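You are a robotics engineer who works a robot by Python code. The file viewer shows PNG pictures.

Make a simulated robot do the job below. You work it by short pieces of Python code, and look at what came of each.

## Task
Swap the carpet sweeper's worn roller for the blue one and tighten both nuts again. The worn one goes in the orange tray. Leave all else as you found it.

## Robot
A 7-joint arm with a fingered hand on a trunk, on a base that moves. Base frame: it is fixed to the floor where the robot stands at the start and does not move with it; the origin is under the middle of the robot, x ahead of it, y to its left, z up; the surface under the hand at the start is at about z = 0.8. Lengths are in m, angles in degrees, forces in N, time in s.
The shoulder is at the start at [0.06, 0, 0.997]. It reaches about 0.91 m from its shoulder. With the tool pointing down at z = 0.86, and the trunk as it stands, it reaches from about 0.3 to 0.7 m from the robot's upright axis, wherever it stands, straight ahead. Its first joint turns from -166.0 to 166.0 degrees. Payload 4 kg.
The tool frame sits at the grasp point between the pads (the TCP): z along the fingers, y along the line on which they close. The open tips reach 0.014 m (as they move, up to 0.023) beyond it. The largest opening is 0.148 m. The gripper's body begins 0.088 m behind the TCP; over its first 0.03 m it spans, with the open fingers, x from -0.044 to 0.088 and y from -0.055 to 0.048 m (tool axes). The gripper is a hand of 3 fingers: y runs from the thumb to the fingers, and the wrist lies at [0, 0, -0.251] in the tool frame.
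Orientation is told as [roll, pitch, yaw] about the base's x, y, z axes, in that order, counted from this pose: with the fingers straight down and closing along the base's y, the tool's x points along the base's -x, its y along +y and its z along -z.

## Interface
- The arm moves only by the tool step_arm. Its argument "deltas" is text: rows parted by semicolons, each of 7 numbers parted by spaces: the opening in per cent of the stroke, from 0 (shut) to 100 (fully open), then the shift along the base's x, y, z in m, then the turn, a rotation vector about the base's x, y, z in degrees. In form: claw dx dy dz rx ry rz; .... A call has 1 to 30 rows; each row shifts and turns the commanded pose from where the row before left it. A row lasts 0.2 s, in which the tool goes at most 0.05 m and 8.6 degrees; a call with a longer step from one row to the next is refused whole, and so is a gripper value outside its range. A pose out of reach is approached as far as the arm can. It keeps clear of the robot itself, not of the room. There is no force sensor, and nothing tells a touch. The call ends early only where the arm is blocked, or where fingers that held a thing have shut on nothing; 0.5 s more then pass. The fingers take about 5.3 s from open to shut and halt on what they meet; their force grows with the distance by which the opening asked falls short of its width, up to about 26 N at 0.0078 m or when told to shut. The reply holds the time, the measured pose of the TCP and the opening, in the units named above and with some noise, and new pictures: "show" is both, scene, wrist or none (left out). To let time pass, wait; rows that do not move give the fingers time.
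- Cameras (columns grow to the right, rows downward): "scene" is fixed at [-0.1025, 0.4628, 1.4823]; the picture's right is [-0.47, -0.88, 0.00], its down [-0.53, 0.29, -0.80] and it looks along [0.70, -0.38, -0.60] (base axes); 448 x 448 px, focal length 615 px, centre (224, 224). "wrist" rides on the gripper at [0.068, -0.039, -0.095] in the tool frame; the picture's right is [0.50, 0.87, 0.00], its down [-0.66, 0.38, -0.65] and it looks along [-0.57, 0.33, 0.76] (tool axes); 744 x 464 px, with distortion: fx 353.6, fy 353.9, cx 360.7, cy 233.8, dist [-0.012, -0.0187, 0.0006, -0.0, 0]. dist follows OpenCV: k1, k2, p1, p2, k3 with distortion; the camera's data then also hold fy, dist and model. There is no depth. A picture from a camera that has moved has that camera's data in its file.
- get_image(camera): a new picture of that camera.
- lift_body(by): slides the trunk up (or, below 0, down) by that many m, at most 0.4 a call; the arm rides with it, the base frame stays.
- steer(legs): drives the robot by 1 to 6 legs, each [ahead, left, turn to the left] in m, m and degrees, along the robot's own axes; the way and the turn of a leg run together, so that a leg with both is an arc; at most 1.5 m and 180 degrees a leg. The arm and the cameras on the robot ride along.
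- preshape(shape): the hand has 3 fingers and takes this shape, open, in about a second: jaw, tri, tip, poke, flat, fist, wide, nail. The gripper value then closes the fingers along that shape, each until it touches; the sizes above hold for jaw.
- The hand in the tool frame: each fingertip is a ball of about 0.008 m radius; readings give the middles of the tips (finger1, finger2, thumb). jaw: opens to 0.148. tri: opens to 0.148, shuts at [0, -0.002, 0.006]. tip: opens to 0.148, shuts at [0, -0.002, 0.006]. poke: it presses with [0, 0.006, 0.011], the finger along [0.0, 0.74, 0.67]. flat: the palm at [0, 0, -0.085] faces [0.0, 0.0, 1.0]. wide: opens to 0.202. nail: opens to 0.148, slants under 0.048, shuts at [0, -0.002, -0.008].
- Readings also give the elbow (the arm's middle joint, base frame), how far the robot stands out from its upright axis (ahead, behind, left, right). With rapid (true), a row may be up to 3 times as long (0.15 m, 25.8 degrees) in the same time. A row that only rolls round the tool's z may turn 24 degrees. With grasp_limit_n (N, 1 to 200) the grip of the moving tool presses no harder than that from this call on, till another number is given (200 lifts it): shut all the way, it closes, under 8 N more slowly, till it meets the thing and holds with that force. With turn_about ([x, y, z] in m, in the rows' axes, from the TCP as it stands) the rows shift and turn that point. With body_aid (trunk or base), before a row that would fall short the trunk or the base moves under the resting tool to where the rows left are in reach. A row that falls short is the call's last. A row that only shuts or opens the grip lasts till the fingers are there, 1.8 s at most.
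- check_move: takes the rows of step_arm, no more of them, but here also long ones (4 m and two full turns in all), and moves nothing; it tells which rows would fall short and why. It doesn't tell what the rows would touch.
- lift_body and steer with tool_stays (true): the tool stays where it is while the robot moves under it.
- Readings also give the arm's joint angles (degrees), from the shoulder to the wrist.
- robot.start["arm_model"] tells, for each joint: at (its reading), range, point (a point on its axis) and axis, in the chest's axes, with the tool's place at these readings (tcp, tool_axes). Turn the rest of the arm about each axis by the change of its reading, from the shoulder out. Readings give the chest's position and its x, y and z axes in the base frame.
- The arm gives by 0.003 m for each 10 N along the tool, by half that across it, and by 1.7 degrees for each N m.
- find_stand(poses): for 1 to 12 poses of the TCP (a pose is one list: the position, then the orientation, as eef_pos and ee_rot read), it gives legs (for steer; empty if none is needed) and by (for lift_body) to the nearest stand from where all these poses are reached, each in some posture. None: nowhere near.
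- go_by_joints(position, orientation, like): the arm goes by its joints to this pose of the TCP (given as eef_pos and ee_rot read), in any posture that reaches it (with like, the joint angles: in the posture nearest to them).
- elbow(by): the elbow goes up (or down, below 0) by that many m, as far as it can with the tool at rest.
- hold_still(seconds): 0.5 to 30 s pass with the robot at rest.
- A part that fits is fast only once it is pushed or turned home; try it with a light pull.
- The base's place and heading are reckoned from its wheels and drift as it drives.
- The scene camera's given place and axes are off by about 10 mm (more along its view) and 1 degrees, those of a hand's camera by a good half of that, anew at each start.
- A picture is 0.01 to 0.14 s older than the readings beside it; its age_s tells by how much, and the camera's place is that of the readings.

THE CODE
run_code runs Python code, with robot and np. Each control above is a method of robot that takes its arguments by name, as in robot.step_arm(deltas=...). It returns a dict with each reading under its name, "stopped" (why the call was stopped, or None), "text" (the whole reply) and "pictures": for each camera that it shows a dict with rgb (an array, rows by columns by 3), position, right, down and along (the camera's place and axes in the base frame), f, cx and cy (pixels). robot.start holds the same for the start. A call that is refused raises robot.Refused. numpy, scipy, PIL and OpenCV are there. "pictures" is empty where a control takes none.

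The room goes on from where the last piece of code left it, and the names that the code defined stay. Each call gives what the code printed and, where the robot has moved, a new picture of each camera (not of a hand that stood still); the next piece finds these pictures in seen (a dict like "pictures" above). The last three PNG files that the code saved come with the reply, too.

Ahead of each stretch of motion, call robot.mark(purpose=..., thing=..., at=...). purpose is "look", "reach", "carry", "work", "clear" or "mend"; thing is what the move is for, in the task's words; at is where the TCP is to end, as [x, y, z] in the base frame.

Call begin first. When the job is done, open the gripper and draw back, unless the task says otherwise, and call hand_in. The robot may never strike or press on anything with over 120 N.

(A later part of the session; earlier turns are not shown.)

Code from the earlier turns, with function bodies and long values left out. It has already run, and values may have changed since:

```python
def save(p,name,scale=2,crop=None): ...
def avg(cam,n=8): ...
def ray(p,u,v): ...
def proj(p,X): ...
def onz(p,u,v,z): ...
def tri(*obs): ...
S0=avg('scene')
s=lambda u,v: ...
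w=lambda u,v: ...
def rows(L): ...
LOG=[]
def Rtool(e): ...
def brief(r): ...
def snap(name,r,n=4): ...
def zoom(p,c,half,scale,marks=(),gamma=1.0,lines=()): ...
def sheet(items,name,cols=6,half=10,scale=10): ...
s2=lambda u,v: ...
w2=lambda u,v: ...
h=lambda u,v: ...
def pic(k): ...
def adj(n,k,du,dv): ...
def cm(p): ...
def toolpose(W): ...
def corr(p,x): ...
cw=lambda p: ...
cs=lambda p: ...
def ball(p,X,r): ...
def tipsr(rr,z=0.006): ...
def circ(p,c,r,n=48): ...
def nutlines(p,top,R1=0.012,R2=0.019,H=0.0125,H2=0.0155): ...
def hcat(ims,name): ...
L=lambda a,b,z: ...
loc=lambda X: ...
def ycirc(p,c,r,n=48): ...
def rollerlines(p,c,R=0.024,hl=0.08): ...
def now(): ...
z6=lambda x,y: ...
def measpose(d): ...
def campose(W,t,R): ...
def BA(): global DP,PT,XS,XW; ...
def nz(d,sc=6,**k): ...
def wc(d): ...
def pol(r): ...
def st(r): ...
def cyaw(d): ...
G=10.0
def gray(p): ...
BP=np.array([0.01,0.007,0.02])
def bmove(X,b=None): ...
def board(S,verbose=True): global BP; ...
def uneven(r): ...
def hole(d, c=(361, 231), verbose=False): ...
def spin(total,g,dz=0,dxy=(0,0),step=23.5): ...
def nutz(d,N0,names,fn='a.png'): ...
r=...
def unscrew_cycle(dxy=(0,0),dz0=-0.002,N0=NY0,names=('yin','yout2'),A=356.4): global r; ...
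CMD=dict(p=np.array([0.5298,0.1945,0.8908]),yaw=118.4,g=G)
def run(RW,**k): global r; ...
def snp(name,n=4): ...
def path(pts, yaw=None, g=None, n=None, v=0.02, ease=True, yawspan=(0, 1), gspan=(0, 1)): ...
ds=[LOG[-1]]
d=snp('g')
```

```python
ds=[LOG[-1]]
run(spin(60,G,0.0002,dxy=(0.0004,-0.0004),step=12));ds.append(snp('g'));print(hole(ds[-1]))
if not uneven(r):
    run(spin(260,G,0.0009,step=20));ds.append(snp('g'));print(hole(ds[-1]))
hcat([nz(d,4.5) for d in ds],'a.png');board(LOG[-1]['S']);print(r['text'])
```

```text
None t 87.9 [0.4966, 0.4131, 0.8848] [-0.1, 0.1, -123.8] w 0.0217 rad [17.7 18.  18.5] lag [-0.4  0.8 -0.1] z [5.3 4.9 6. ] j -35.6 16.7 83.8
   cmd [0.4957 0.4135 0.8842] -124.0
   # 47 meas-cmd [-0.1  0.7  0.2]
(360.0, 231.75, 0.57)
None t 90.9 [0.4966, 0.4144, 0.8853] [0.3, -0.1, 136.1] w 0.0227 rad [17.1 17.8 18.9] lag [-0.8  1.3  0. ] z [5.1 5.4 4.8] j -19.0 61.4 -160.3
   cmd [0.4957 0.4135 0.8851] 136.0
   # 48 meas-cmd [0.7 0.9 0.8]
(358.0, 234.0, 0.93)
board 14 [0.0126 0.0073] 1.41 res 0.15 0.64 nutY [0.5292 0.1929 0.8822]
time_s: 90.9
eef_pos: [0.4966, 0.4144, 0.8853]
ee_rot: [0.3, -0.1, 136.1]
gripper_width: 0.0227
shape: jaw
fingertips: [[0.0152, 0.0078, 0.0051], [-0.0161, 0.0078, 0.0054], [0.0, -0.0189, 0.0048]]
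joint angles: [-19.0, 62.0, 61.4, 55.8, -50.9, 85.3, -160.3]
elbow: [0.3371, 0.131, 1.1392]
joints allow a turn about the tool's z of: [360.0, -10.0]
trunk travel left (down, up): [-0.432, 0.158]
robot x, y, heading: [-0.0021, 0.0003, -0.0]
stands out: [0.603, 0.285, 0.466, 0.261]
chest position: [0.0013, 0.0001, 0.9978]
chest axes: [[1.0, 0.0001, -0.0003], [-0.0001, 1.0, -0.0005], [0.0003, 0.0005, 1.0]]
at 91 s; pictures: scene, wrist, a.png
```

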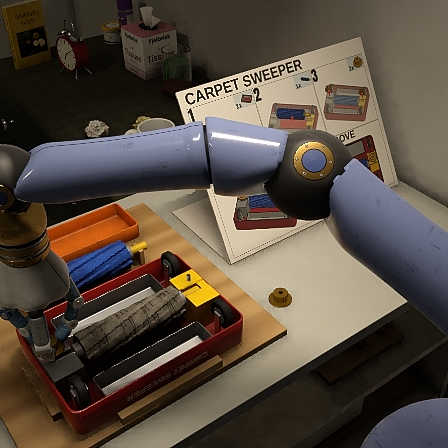

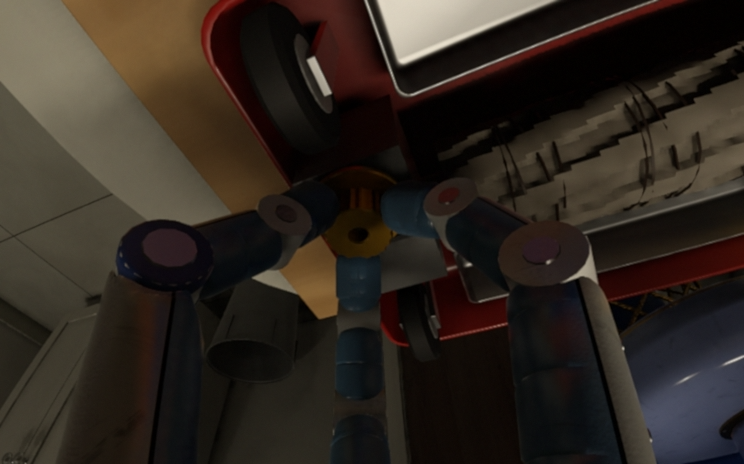

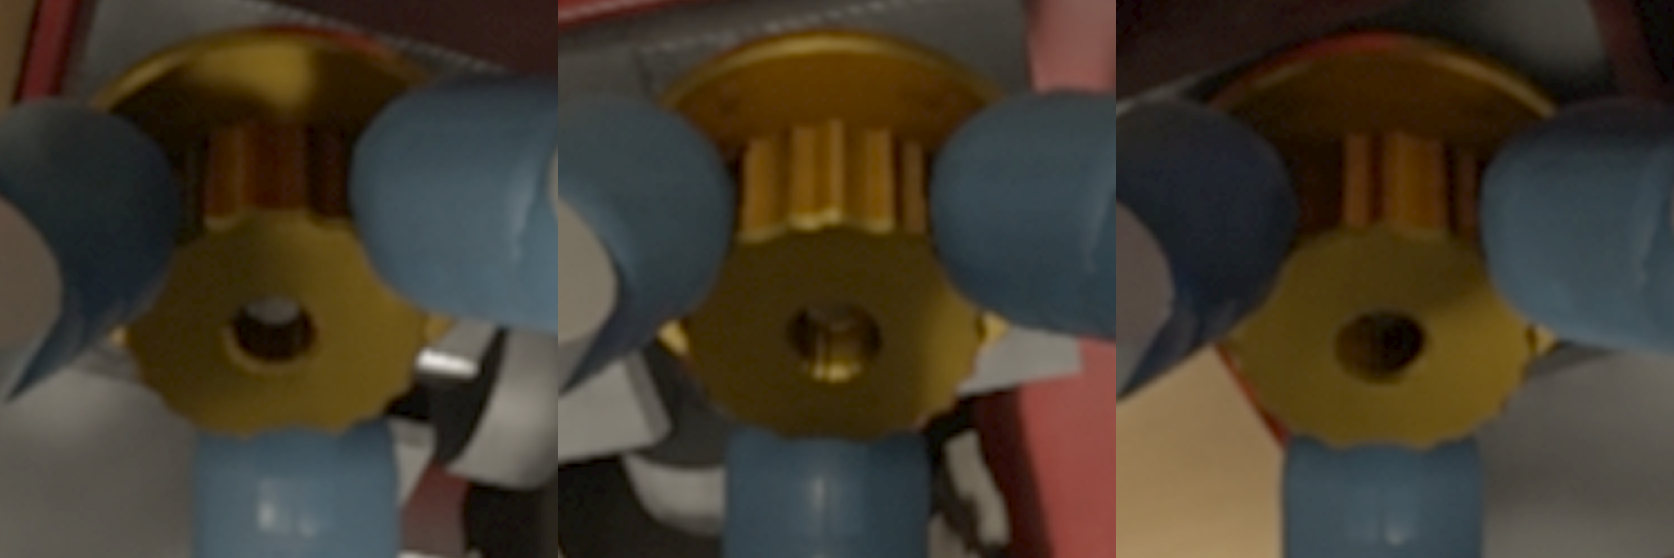

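```python
def regrip(yaw,dxy=(0,0),dz=0,up=0.005):
    A=yaw-CMD['yaw'];sg=np.sign(A)
    run([[24,0,0,0,0,0,0],[24,dxy[0],dxy[1],up,0,0,6*sg]]+spin(A-14*sg,22 if up>0.003 else 24)+[[22,0,0,dz-up,0,0,8*sg],[G,0,0,0,0,0,0],[G,0,0,0,0,0,0]])
    d=snp('g');print('   hole',hole(d));return d
def stroke(yaw,dz):
    A=yaw-CMD['yaw'];sg=np.sign(A)
    run([[G,0,0,0,0,0,8*sg]]+spin(A-8*sg,G,dz));d=snp('g');print('   hole',hole(d));return d
ds=[]
for k in range(2):
    ds.append(regrip(-212,(-0.0003,0.0005) if k==0 else (0,0)))
    if uneven(r) or r['stopped']: break
    ds.append(stroke(140,0.001))
    if uneven(r) or r['stopped']: break
hcat([nz(d,3.5) for d in ds],'a.png');board(LOG[-1]['S'])
```

```text
None t 96.7 [0.4963, 0.4142, 0.8857] [0.0, -0.1, 147.7] w 0.0237 rad [19.3 17.5 19.1] lag [ 0.6 -0.2 -0.3] z [6.2 5.7 4.6] j -43.4 0.2 165.7
   cmd [0.4954 0.414  0.8851] -212.0
   # 49 meas-cmd [-0.  -0.1  1.4]
   hole (358.0, 233.0, 0.92)
None t 100.4 [0.4966, 0.4137, 0.8858] [0.2, 0.1, 140.0] w 0.0228 rad [16.4 17.8 17.9] lag [1.8 0.5 0.1] z [5.  5.  5.1] j -19.3 61.0 -164.3
   cmd [0.4954 0.414  0.8862] 140.0
   # 50 meas-cmd [ 1.   0.2 -0.2]
   hole (358.5, 233.25, 0.94)
None t 106.4 [0.4961, 0.4141, 0.8859] [0.0, -0.2, 148.0] w 0.0214 rad [17.4 17.3 17.5] lag [0.1 0.9 0.3] z [5.  4.6 5.6] j -42.9 1.2 165.8
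   cmd [0.4954 0.414  0.8862] -212.0
   # 51 meas-cmd [-0.4  0.9  0. ]
   hole (359.5, 232.0, 0.94)
None t 110.1 [0.4967, 0.4137, 0.8879] [0.2, -0.1, 140.3] w 0.0204 rad [17.  17.3 17.5] lag [-0.9  0.9  0.3] z [5.5 4.6 5.6] j -18.9 62.6 -164.2
   cmd [0.4954 0.414  0.8872] 140.0
   # 52 meas-cmd [0.8 0.7 0.6]
   hole (359.5, 231.5, 0.93)
board 13 [0.0126 0.0073] 1.43 res 0.18 0.81 nutY [0.5292 0.1929 0.8822]
at 110 s; pictures: scene, wrist, a.png
```

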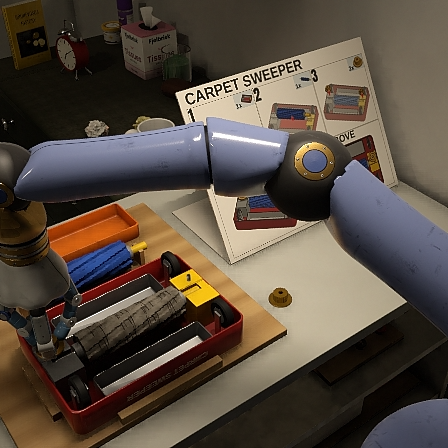

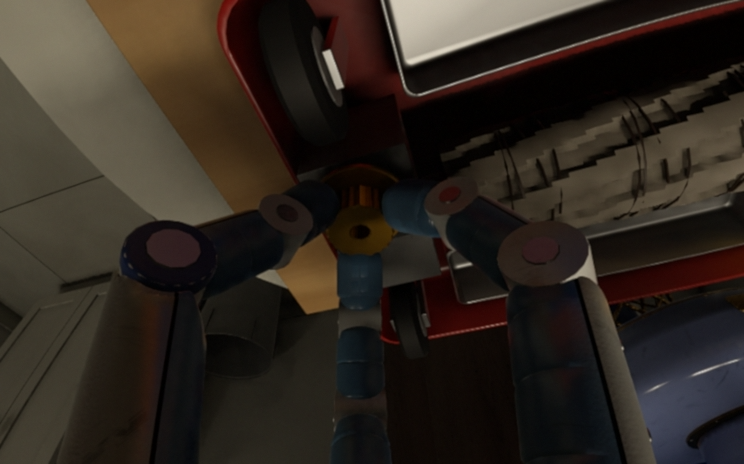

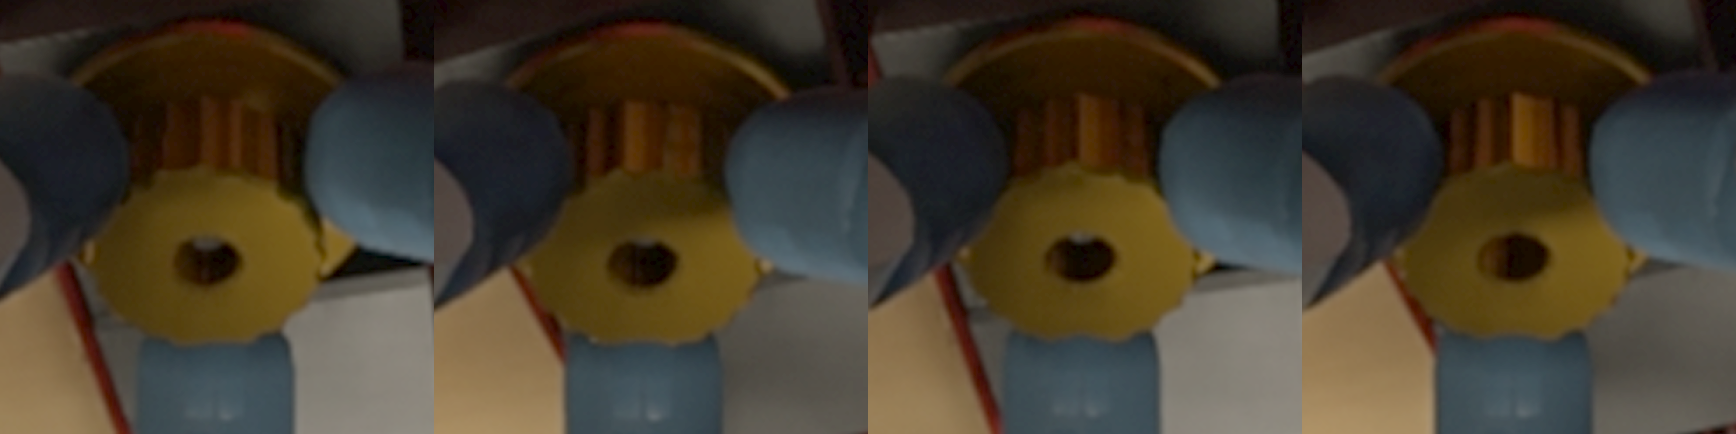

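```python
ds=[LOG[-1],regrip(-214)]
if not(uneven(r) or r['stopped']): ds.append(stroke(144,0.003))
hcat([zoom(d['S'],(45,340),30,8,gamma=0.6) for d in ds],'a.png');board(LOG[-1]['S'])
hcat([zoom(d['W'],(380,180),(90,130),3,gamma=0.6) for d in ds],'b.png')
```

```text
None t 116.2 [0.4969, 0.4137, 0.8883] [-0.2, -0.1, 145.8] w 0.0205 rad [17.  17.7 17.5] lag [0.1 0.1 0.3] z [5.8 5.6 5.6] j -42.7 1.5 168.0
   cmd [0.4954 0.414  0.8872] -214.0
   # 53 meas-cmd [0.7 0.5 1.5]
   hole (359.75, 231.25, 0.98)
None t 119.9 [0.4964, 0.4135, 0.8899] [0.1, 0.0, 143.8] w 0.0204 rad [16.6 17.7 17.5] lag [-0.4  0.1  0.3] z [5.1 5.6 5.6] j -18.6 63.2 -167.5
   cmd [0.4954 0.414  0.8902] 144.0
   # 54 meas-cmd [ 0.5 -0.2  0.9]
   hole (358.5, 230.5, 0.98)
board 13 [0.0127 0.0072] 1.45 res 0.17 0.81 nutY [0.5293 0.1929 0.8822]
at 120 s; pictures: scene, wrist, a.png, b.png
```

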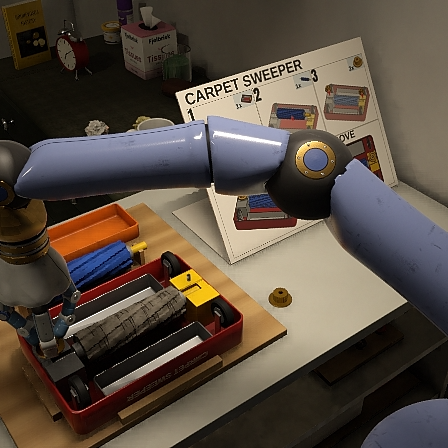

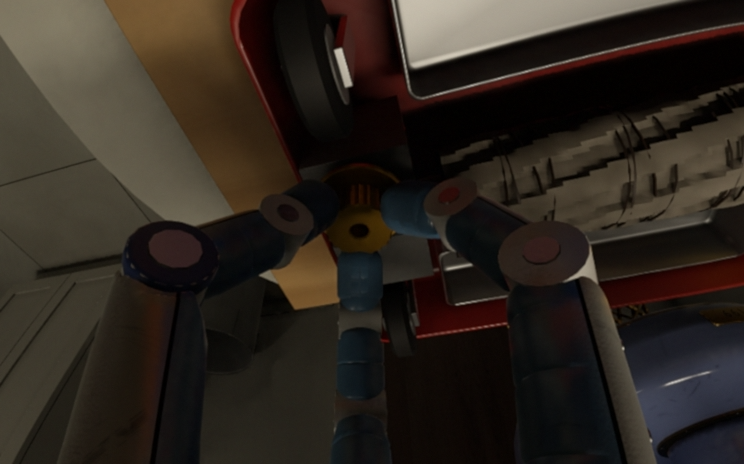

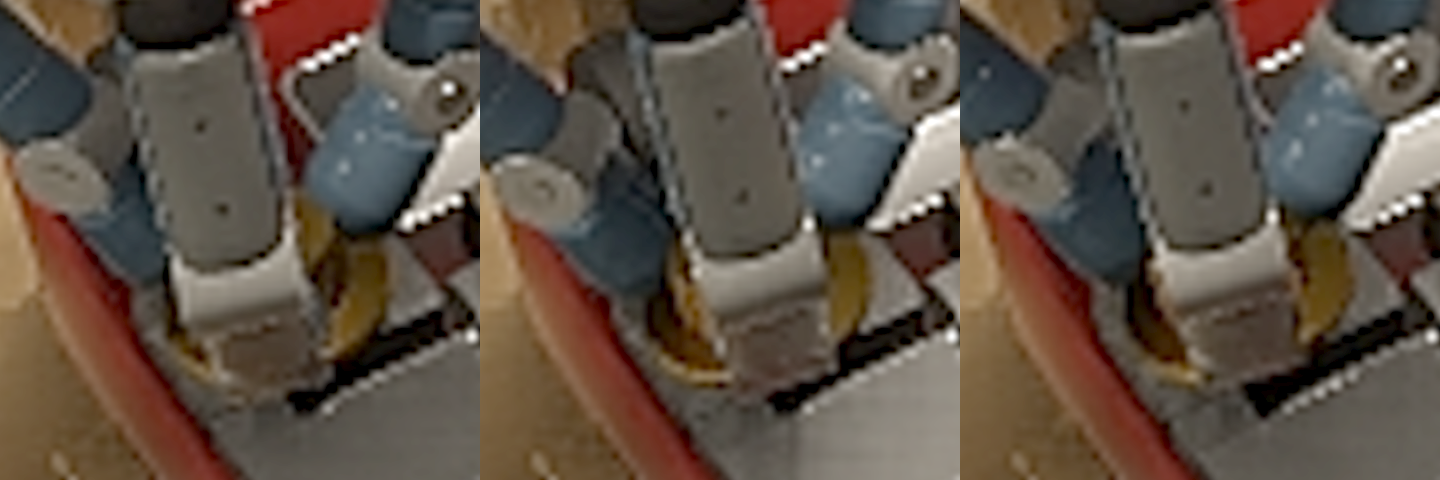

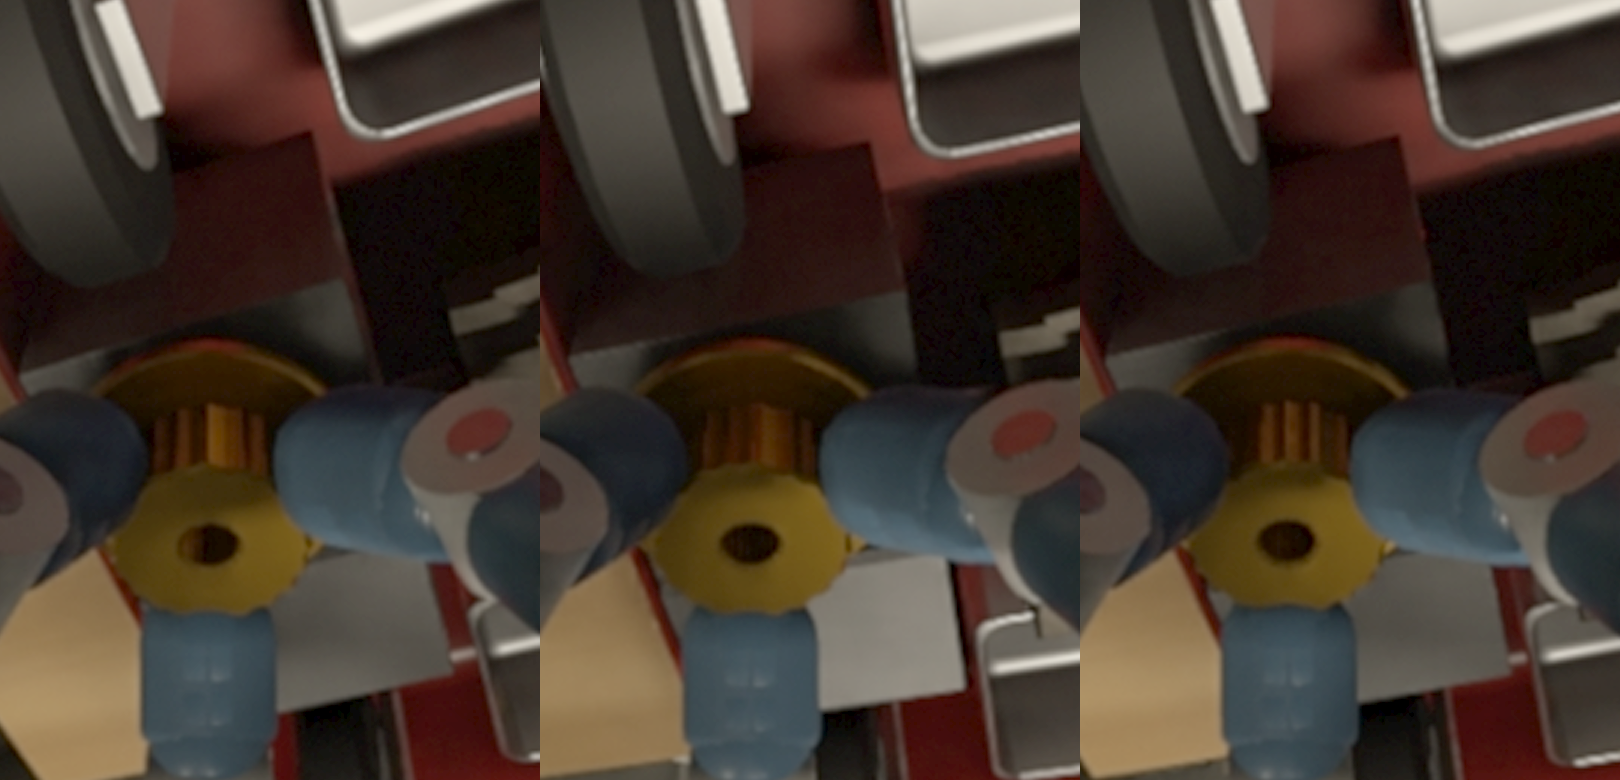

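```python
run([[G,0,0,0.003,0,0,0]]);d=snp('g');print(hole(d))
hcat([zoom(d['W'],(380,180),(90,130),3,gamma=0.6) for d in LOG[-2:]],'b.png')
```

```text
None t 120.6 [0.4964, 0.4141, 0.8925] [0.2, -0.1, 143.6] w 0.0201 rad [16.6 17.5 17.1] lag [-0.4 -1.5  0.7] z [5.1 4.9 6.2] j -19.0 63.1 -167.7
   cmd [0.4954 0.414  0.8932] 144.0
   # 55 meas-cmd [ 0.4  0.2 -0.7]
(360.0, 227.25, 0.98)
at 121 s; pictures: scene, wrist, b.png
```

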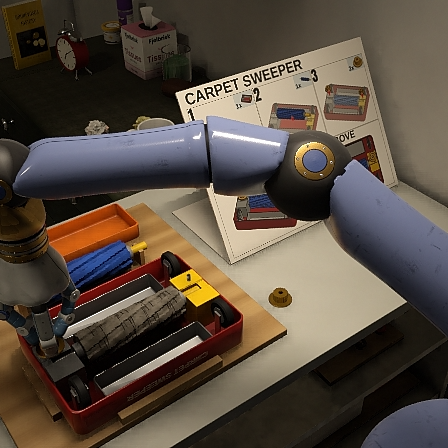

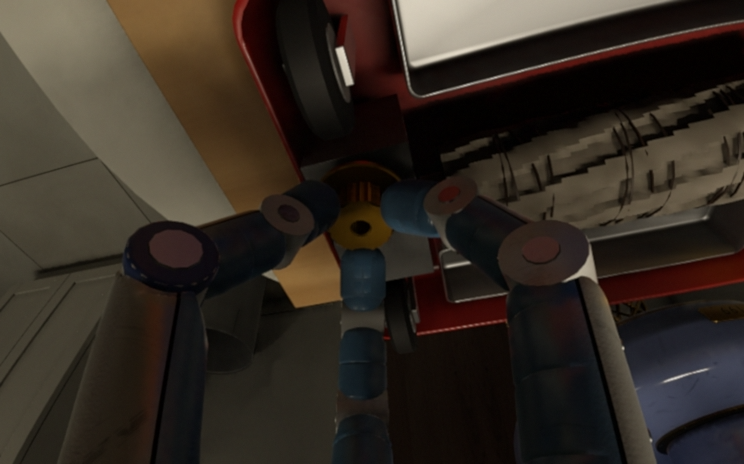

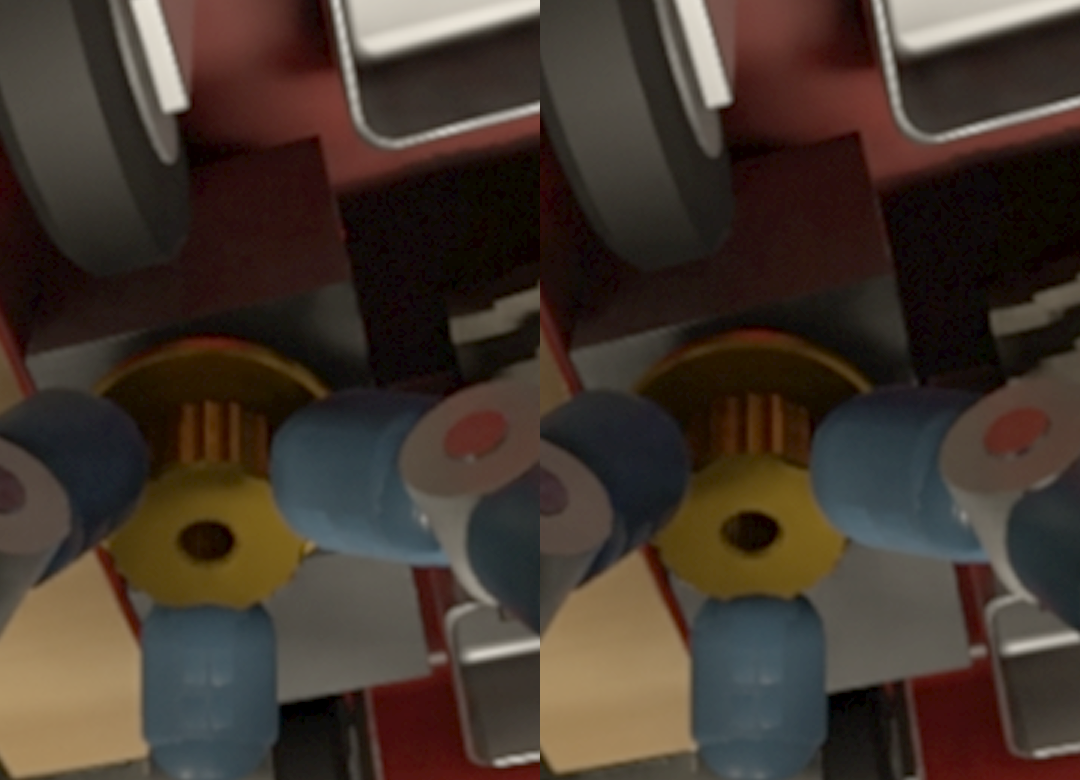

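```python
run([[G,0,0,-0.004,0,0,0]])
ds=[regrip(-50,dz=-0.0014,up=0.002)]
if not(uneven(r) or r['stopped']): ds.append(stroke(110,0.004))
hcat([zoom(d['S'],(45,340),30,8,gamma=0.6) for d in ds],'a.png');board(LOG[-1]['S'])
```

```text
None t 121.3 [0.4964, 0.4139, 0.8915] [0.1, -0.1, 143.7] w 0.0212 rad [16.6 17.6 17.1] lag [-0.4 -0.2  0.7] z [5.1 4.5 6.2] j -18.8 63.0 -167.6
   cmd [0.4954 0.414  0.8892] 144.0
None t 125.8 [0.495, 0.4137, 0.888] [-0.2, -0.1, -50.4] w 0.0224 rad [18.7 17.3 18.3] lag [-0.2  0.4 -0.2] z [5.1 5.1 5.4] j -28.3 34.0 16.9
   cmd [0.4954 0.414  0.8878] -50.0
   # 56 meas-cmd [-0.1 -0.6  1. ]
   hole (361.5, 232.5, 0.94)
None t 127.8 [0.4964, 0.4143, 0.8911] [0.2, 0.0, 109.9] w 0.0219 rad [17.4 16.6 18.3] lag [ 0.3  0.3 -0.2] z [4.7 6.  5.4] j -20.0 58.3 -135.3
   cmd [0.4954 0.414  0.8918] 110.0
   # 57 meas-cmd [ 0.6  0.8 -0.6]
   hole (360.75, 233.75, 0.96)
board 14 [0.0126 0.0072] 1.44 res 0.14 0.71 nutY [0.5292 0.1928 0.8822]
at 128 s; pictures: scene, wrist, a.png
```

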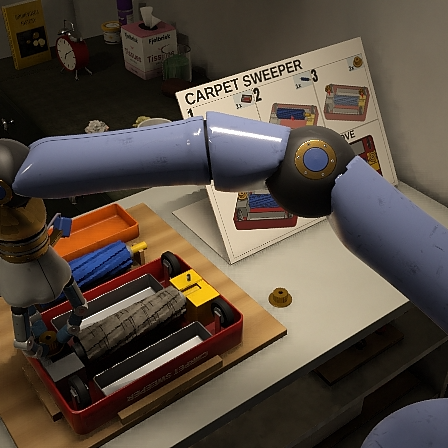

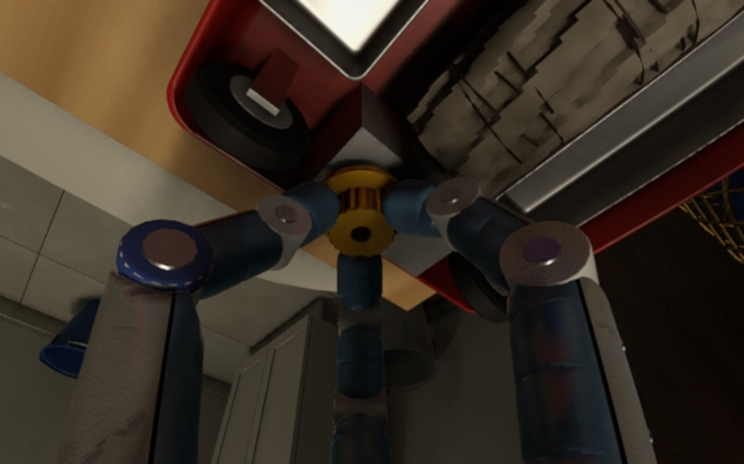

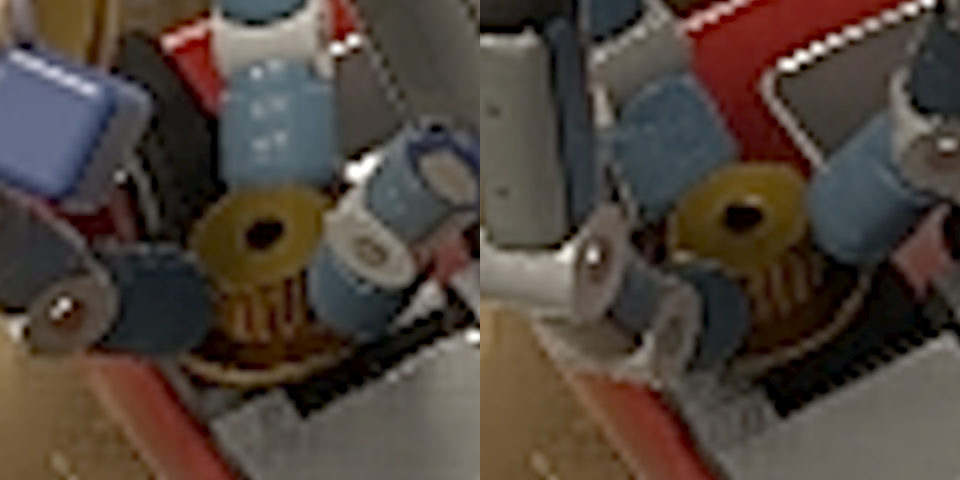

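```python
PARK2=np.array([0.425,0.012,0.8178])
robot.mark(purpose='carry',thing='nut from the grey block',at=PARK2.tolist())
run([[G,0,0,0.004,0,0,0],[G,0,0,0.006,0,0,0],[G,0,0,0.008,0,0,0],[G,0,0,0.008,0,0,0]])
d=snp('liftG');hc=hole(d);print(hc);board(d['S'])
if hc[2]>0.8 and abs(hc[1]-233)<3 and not r['stopped']:
    run(path([[0.49,0.39,0.94],[0.425,0.012,0.945],[0.425,0.012,0.89],PARK2+[0,0,0.008]],yaw=0,n=18)+[[G,0,0,-0.004,0,0,0],[G,0,0,-0.0025,0,0,0],[G,0,0,-0.0015,0,0,0]])
    d=snp('park2');print(hole(d));board(d['S'])
save(d['S'],'a.png',4,(0,180,340,448))
```

```text
None t 129.2 [0.4961, 0.4144, 0.9177] [0.1, 0.0, 109.5] w 0.0218 rad [17.4 16.6 17. ] lag [ 0.3  0.3 -0.5] z [4.7 6.  4.4] j -21.0 58.5 -136.2
   cmd [0.4954 0.414  0.9178] 110.0
   # 58 meas-cmd [0.9 0.4 0.2]
(360.75, 234.0, 0.95)
board 13 [0.0126 0.0072] 1.43 res 0.13 0.73 nutY [0.5292 0.1928 0.8822]
None t 133.7 [0.4243, 0.0112, 0.8182] [-0.1, 0.3, -0.3] w 0.0218 rad [17.4 16.6 17. ] lag [ 0.3  0.3 -0.5] z [4.7 6.  4.4] j 37.5 45.7 -63.3
   cmd [0.425  0.012  0.8178] 0.0
   # 59 meas-cmd [ 0.1 -0.3  1.7]
(361.25, 232.75, 0.95)
board 17 [0.0126 0.0073] 1.42 res 0.12 0.68 nutY [0.5292 0.1929 0.8822]
at 134 s; pictures: scene, wrist, a.png
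```

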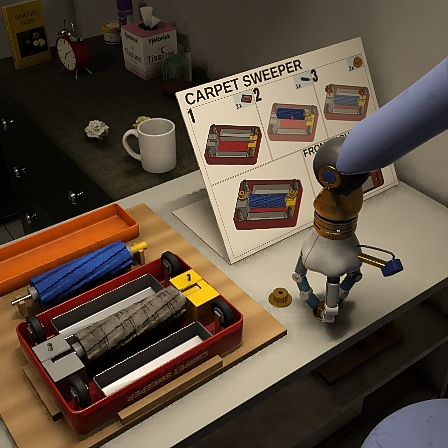

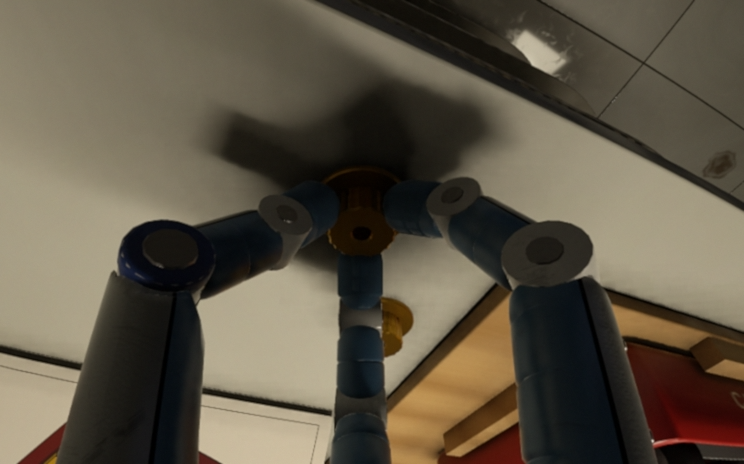

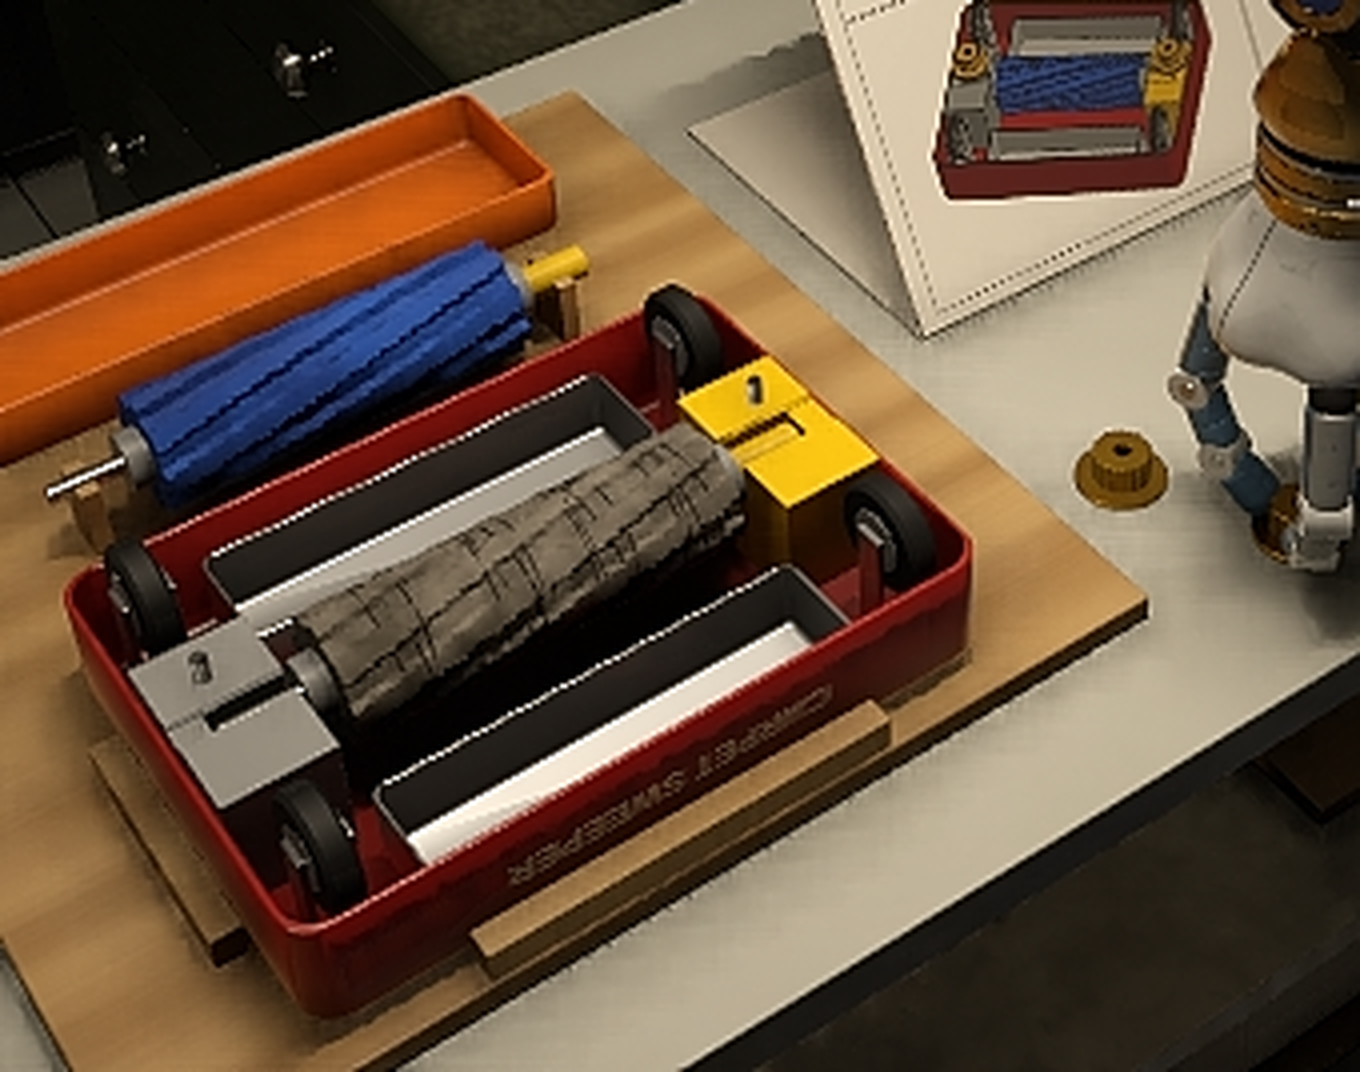

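```python
SY=np.array([0.5300,0.1937,0]);SG=np.array([0.4960,0.4143,0])
TH=np.radians(8.7);EX=np.array([np.cos(TH),np.sin(TH),0]);EY=np.array([-np.sin(TH),np.cos(TH),0])
C0=(SY+SG)/2-0.0168*EX;BP_REF=BP.copy();print(C0)
def rect(p,x0,x1,y0,y1,z):
    c=[(x0,y0),(x1,y0),(x1,y1),(x0,y1),(x0,y0)];Q=[]
    for a,b in zip(c[:-1],c[1:]): Q+=[L(a[0]+(b[0]-a[0])*t,a[1]+(b[1]-a[1])*t,z) for t in np.linspace(0,1,8)]
    Q=np.array(Q);v=Q-p['position'];ok=(v@p['along'])/np.linalg.norm(v,axis=1)>0.5
    return proj(p,Q[ok]) if ok.sum()>1 else np.zeros((2,2))
def model(p,xb=0.042,zb=0.853):
    out=[]
    for s_ in (1,-1):
        out+=[rect(p,-0.036,0.036,s_*0.0888,s_*0.131,0.8664),rect(p,s_*xb,s_*0.085,-0.08,0.08,zb)]
    out+=[rect(p,-0.007,0.007,-0.0888,-0.118,0.8664),rect(p,-0.004,0.004,0.0888,0.118,0.8664),rect(p,0.222,0.30,-0.135,0.135,0.84)]
    return out
q=cs(LOG[59]['S']);p=wc(LOG[39])
print('tray far right',loc(bmove(tri((cs(S0),*s2(497,99)),(DP[0],*w2(125,835)))[0])),'near right',loc(bmove(tri((cs(S0),*s2(582,180)),(DP[0],*w2(165,754)),(DP[1],*h(1108,558)))[0])))
for c in [(703,868),(625,930)]: print('tray left',loc(bmove(onz(DP[0],*w2(*c),0.84))))
print('blue',loc(bmove(PT['pin'])),loc(bmove(PT['yend'])))
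zoom(q,(130,320),(130,120),5,gamma=0.6,lines=model(q)).save('a.png')
zoom(p,(372,170),(372,170),2.2,gamma=0.6,lines=model(p)).save('b.png')
p=wc(LOG[40]);zoom(p,(490,180),(250,180),3,gamma=0.6,lines=model(p)).save('c.png')
```

```text
[0.4963933  0.30145882 0.        ]
tray far right [ 0.2976 -0.138   0.84  ] near right [ 0.2203 -0.1385  0.8395]
tray left [0.22   0.1364 0.84  ]
tray left [0.2974 0.1376 0.84  ]
blue [0.1558 0.1143 0.8448] [ 0.1547 -0.1166  0.8459]
at 134 s; pictures: a.png, b.png, c.png
```

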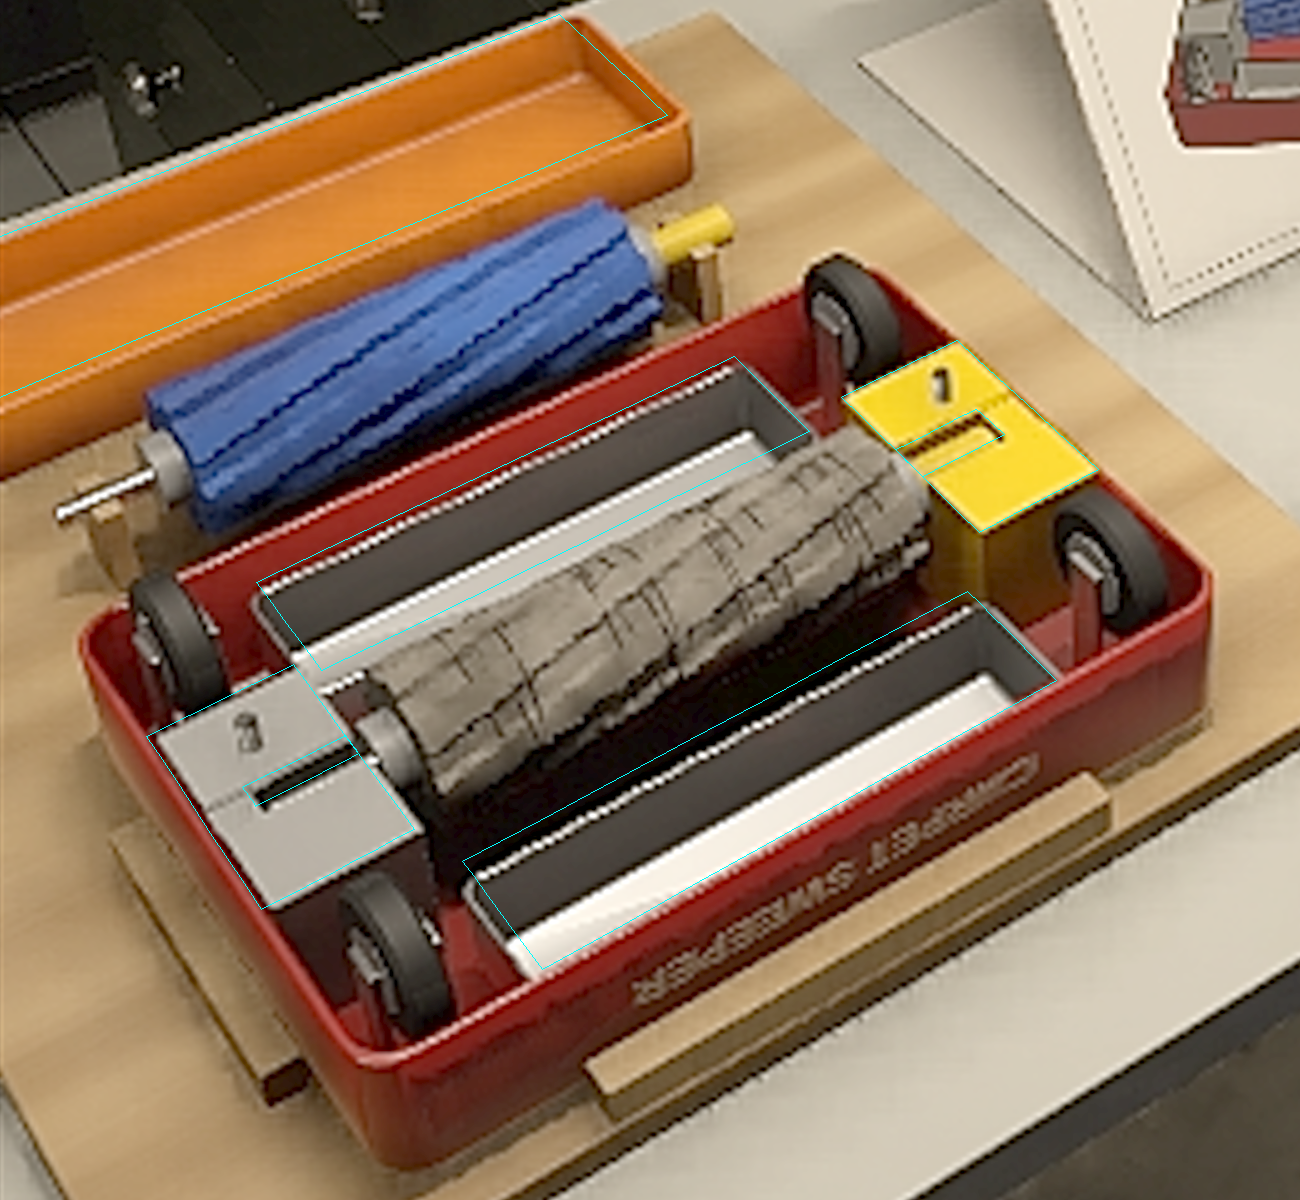

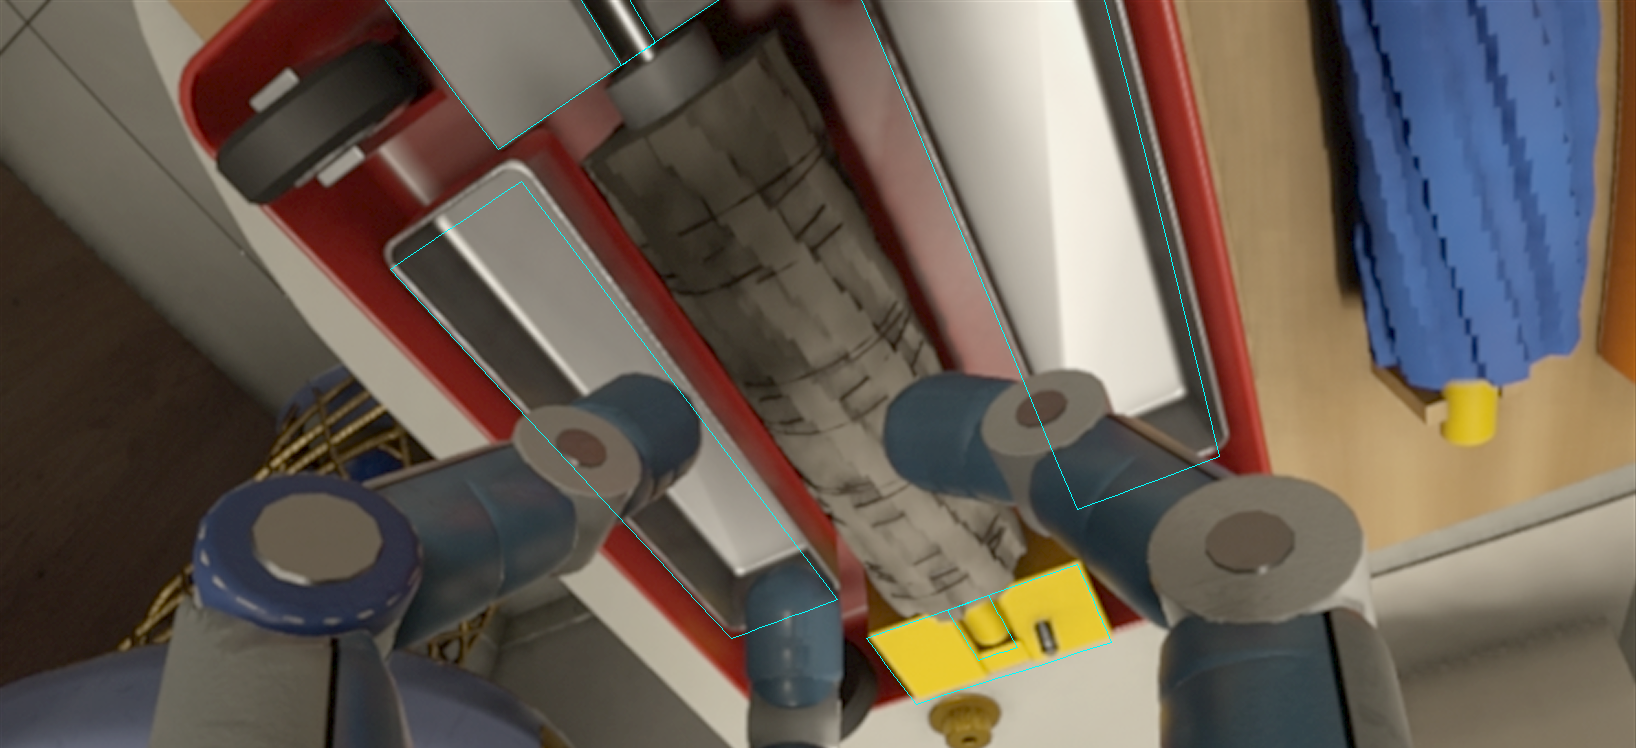

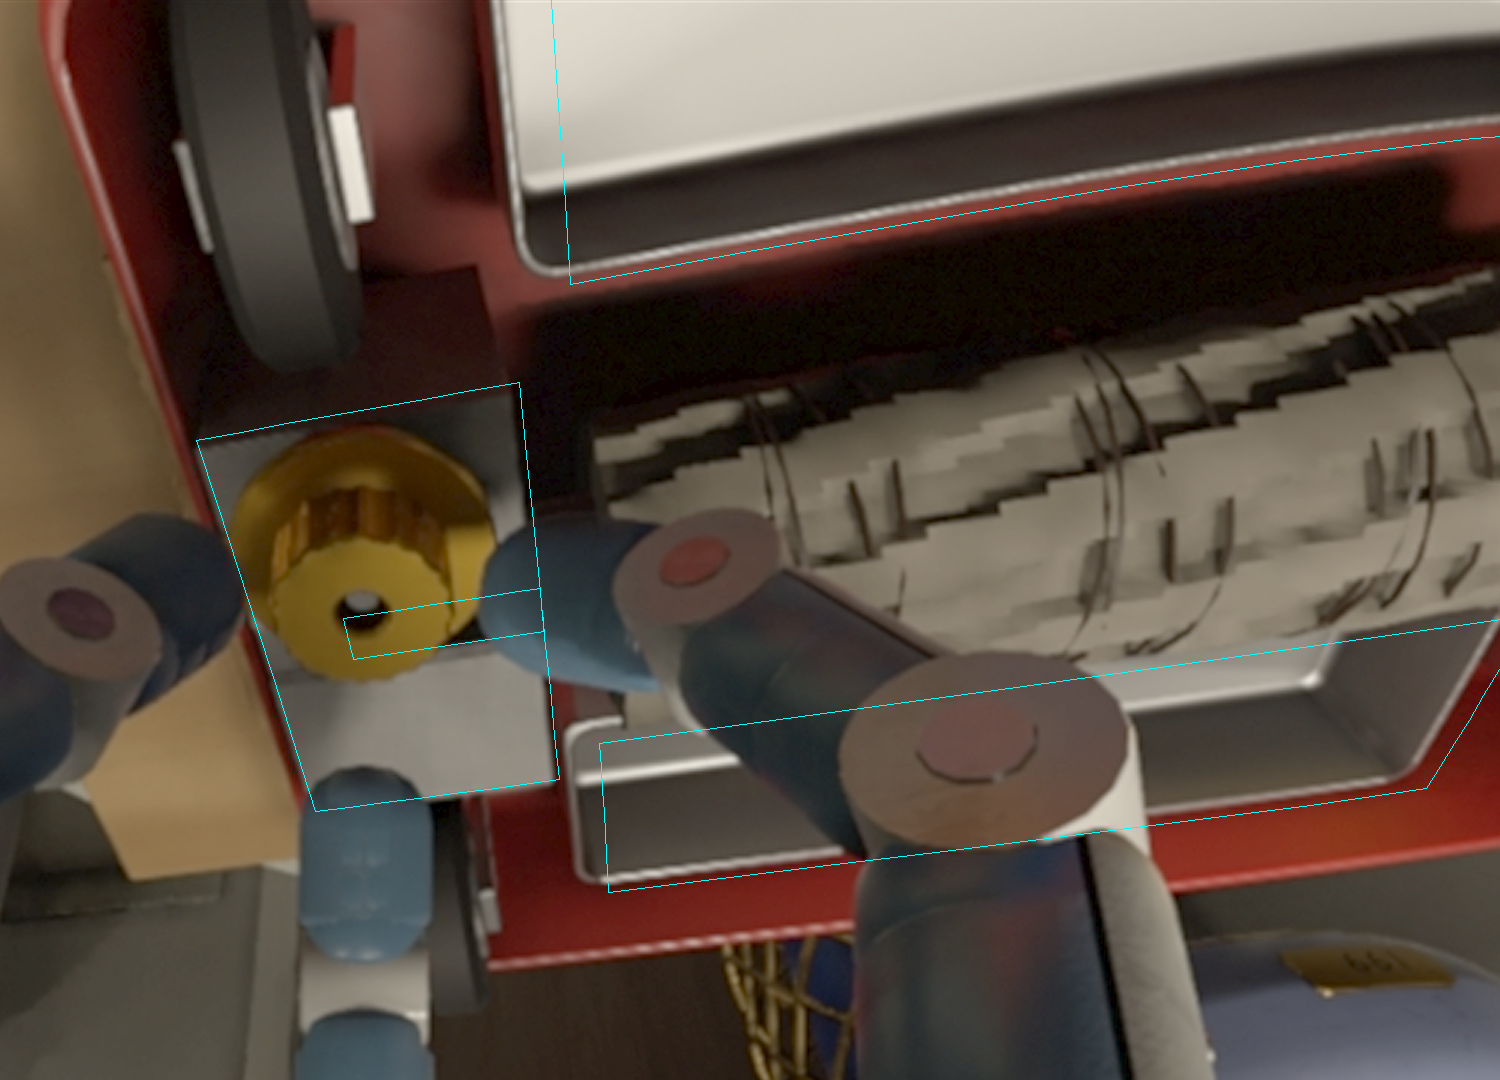

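```python
GW=L(-0.010,0,0.864)
def chk(seq):
    # seq of (pos, tilt) with yaw 98.7, tilt about the roller axis (fingers lean outward)
    RW=[[60,0,0,0.12,0,0,0]];p=CMD['p']+[0,0,0.12];t0=0
    RW.append([60,*(GW+[0,0,0.06]-p),0,0,98.7-CMD['yaw']]);p=GW+[0,0,0.06]
    for q_,t in seq:
        RW.append([60,*(q_-p),*(-EY*(t-t0))]);p=q_;t0=t
    print(robot.check_move(deltas=rows(RW))['text'])
for t in (26,29,32): chk([(L(0.259,-0.01,0.93),t),(L(0.259,-0.01,0.85),t)])
for t in (0,5,10): chk([(L(0.145,0,0.92),t),(L(0.145,0,0.848),t)])
robot.mark(purpose='clear',thing='nut from the grey block',at=(PARK2+[0,0,0.02]).tolist())
run([[24,0,0,0,0,0,0]]);d=snp('parked2');PARK2_HOLE=hole(d);print(PARK2_HOLE)
robot.mark(purpose='reach',thing='worn roller',at=GW.tolist())
run(path([PARK2+[0,0,0.05],PARK2+[0,0,0.13],[0.46,0.17,0.95],GW+[0,0,0.085],GW+[0,0,0.045]],yaw=98.7,g=60,n=16,yawspan=(0.125,0.94),gspan=(0.2,0.9)))
d=snp('overW');board(d['S']);p=wc(d)
def rl(p,c,ey=None,R=0.023):
    ey=EY if ey is None else ey
    out=[]
    for y,rr in [(0.077,R),(-0.077,R),(0,R),(0.087,0.0125),(-0.087,0.0125),(0.116,0.003),(-0.116,0.006)]:
        v=c+y*ey-p['position']
        if v@p['along']/np.linalg.norm(v)>0.65: out.append(ycirc(p,c+y*ey,rr))
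    return out
zoom(p,(372,232),(372,232),2.2,gamma=0.6,lines=model(p,0.041,0.846)+rl(p,L(0,0,0.860))).save('a.png')
```

```text
would fall short: row 3, 4 (row 3: the arm is stretched; short by 0.035 m and 3.0 degrees; the last pose is in reach with the trunk moved by 0.05 m; with body_aid the robot looks for a place from which the rows are in reach)
fingertips at the last pose, as now bent (base frame): [[0.751, 0.315, 0.842], [0.748, 0.345, 0.842], [0.772, 0.333, 0.854]]
would fall short: row 3 (row 3: the arm is stretched; short by 0.012 m and 1.0 degrees; another posture of the arm reaches the last pose; with body_aid the robot looks for a place from which the rows are in reach)
fingertips at the last pose, as now bent (base frame): [[0.751, 0.315, 0.842], [0.748, 0.345, 0.842], [0.771, 0.333, 0.855]]
every row is in reach
fingertips at the last pose, as now bent (base frame): [[0.752, 0.315, 0.842], [0.749, 0.345, 0.841], [0.771, 0.333, 0.856]]
would fall short: row 3, 4 (row 3: the arm is stretched; short by 0.025 m and 0.0 degrees; the last pose is in reach with the trunk moved by 0.05 m; with body_aid the robot looks for a place from which the rows are in reach)
fingertips at the last pose, as now bent (base frame): [[0.633, 0.307, 0.844], [0.63, 0.337, 0.843], [0.657, 0.326, 0.844]]
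would fall short: row 3 (row 3: the arm is stretched; short by 0.004 m and 0.0 degrees; another posture of the arm reaches the last pose; with body_aid the robot looks for a place from which the rows are in reach)
fingertips at the last pose, as now bent (base frame): [[0.634, 0.307, 0.843], [0.631, 0.337, 0.842], [0.657, 0.326, 0.845]]
every row is in reach
fingertips at the last pose, as now bent (base frame): [[0.634, 0.307, 0.842], [0.631, 0.337, 0.841], [0.658, 0.326, 0.847]]
None t 135.0 [0.4242, 0.0112, 0.8186] [-0.1, 0.3, -0.3] w 0.035 rad [25.3 25.2 25. ] lag [-0.9  0.7  0.4] z [5.8 5.5 6.1] j 37.6 45.8 -63.3
   cmd [0.425  0.012  0.8178] 0.0
   # 60 meas-cmd [ 0.  -0.3  2.1]
(361.0, 229.5, 0.95)
None t 138.7 [0.4882, 0.2994, 0.9107] [0.1, -0.1, 98.6] w 0.0889 rad [51.4 52.3 52. ] lag [-0.7  0.4 -0.4] z [6.5 6.  5.5] j 2.4 64.1 -125.0
   cmd [0.4865 0.3    0.909 ] 98.7
   # 61 meas-cmd [ 0.8 -0.1  1.6]
board 17 [0.0125 0.0073] 1.4 res 0.12 0.6 nutY [0.5291 0.1929 0.8822]
at 139 s; pictures: scene, wrist, a.png
```

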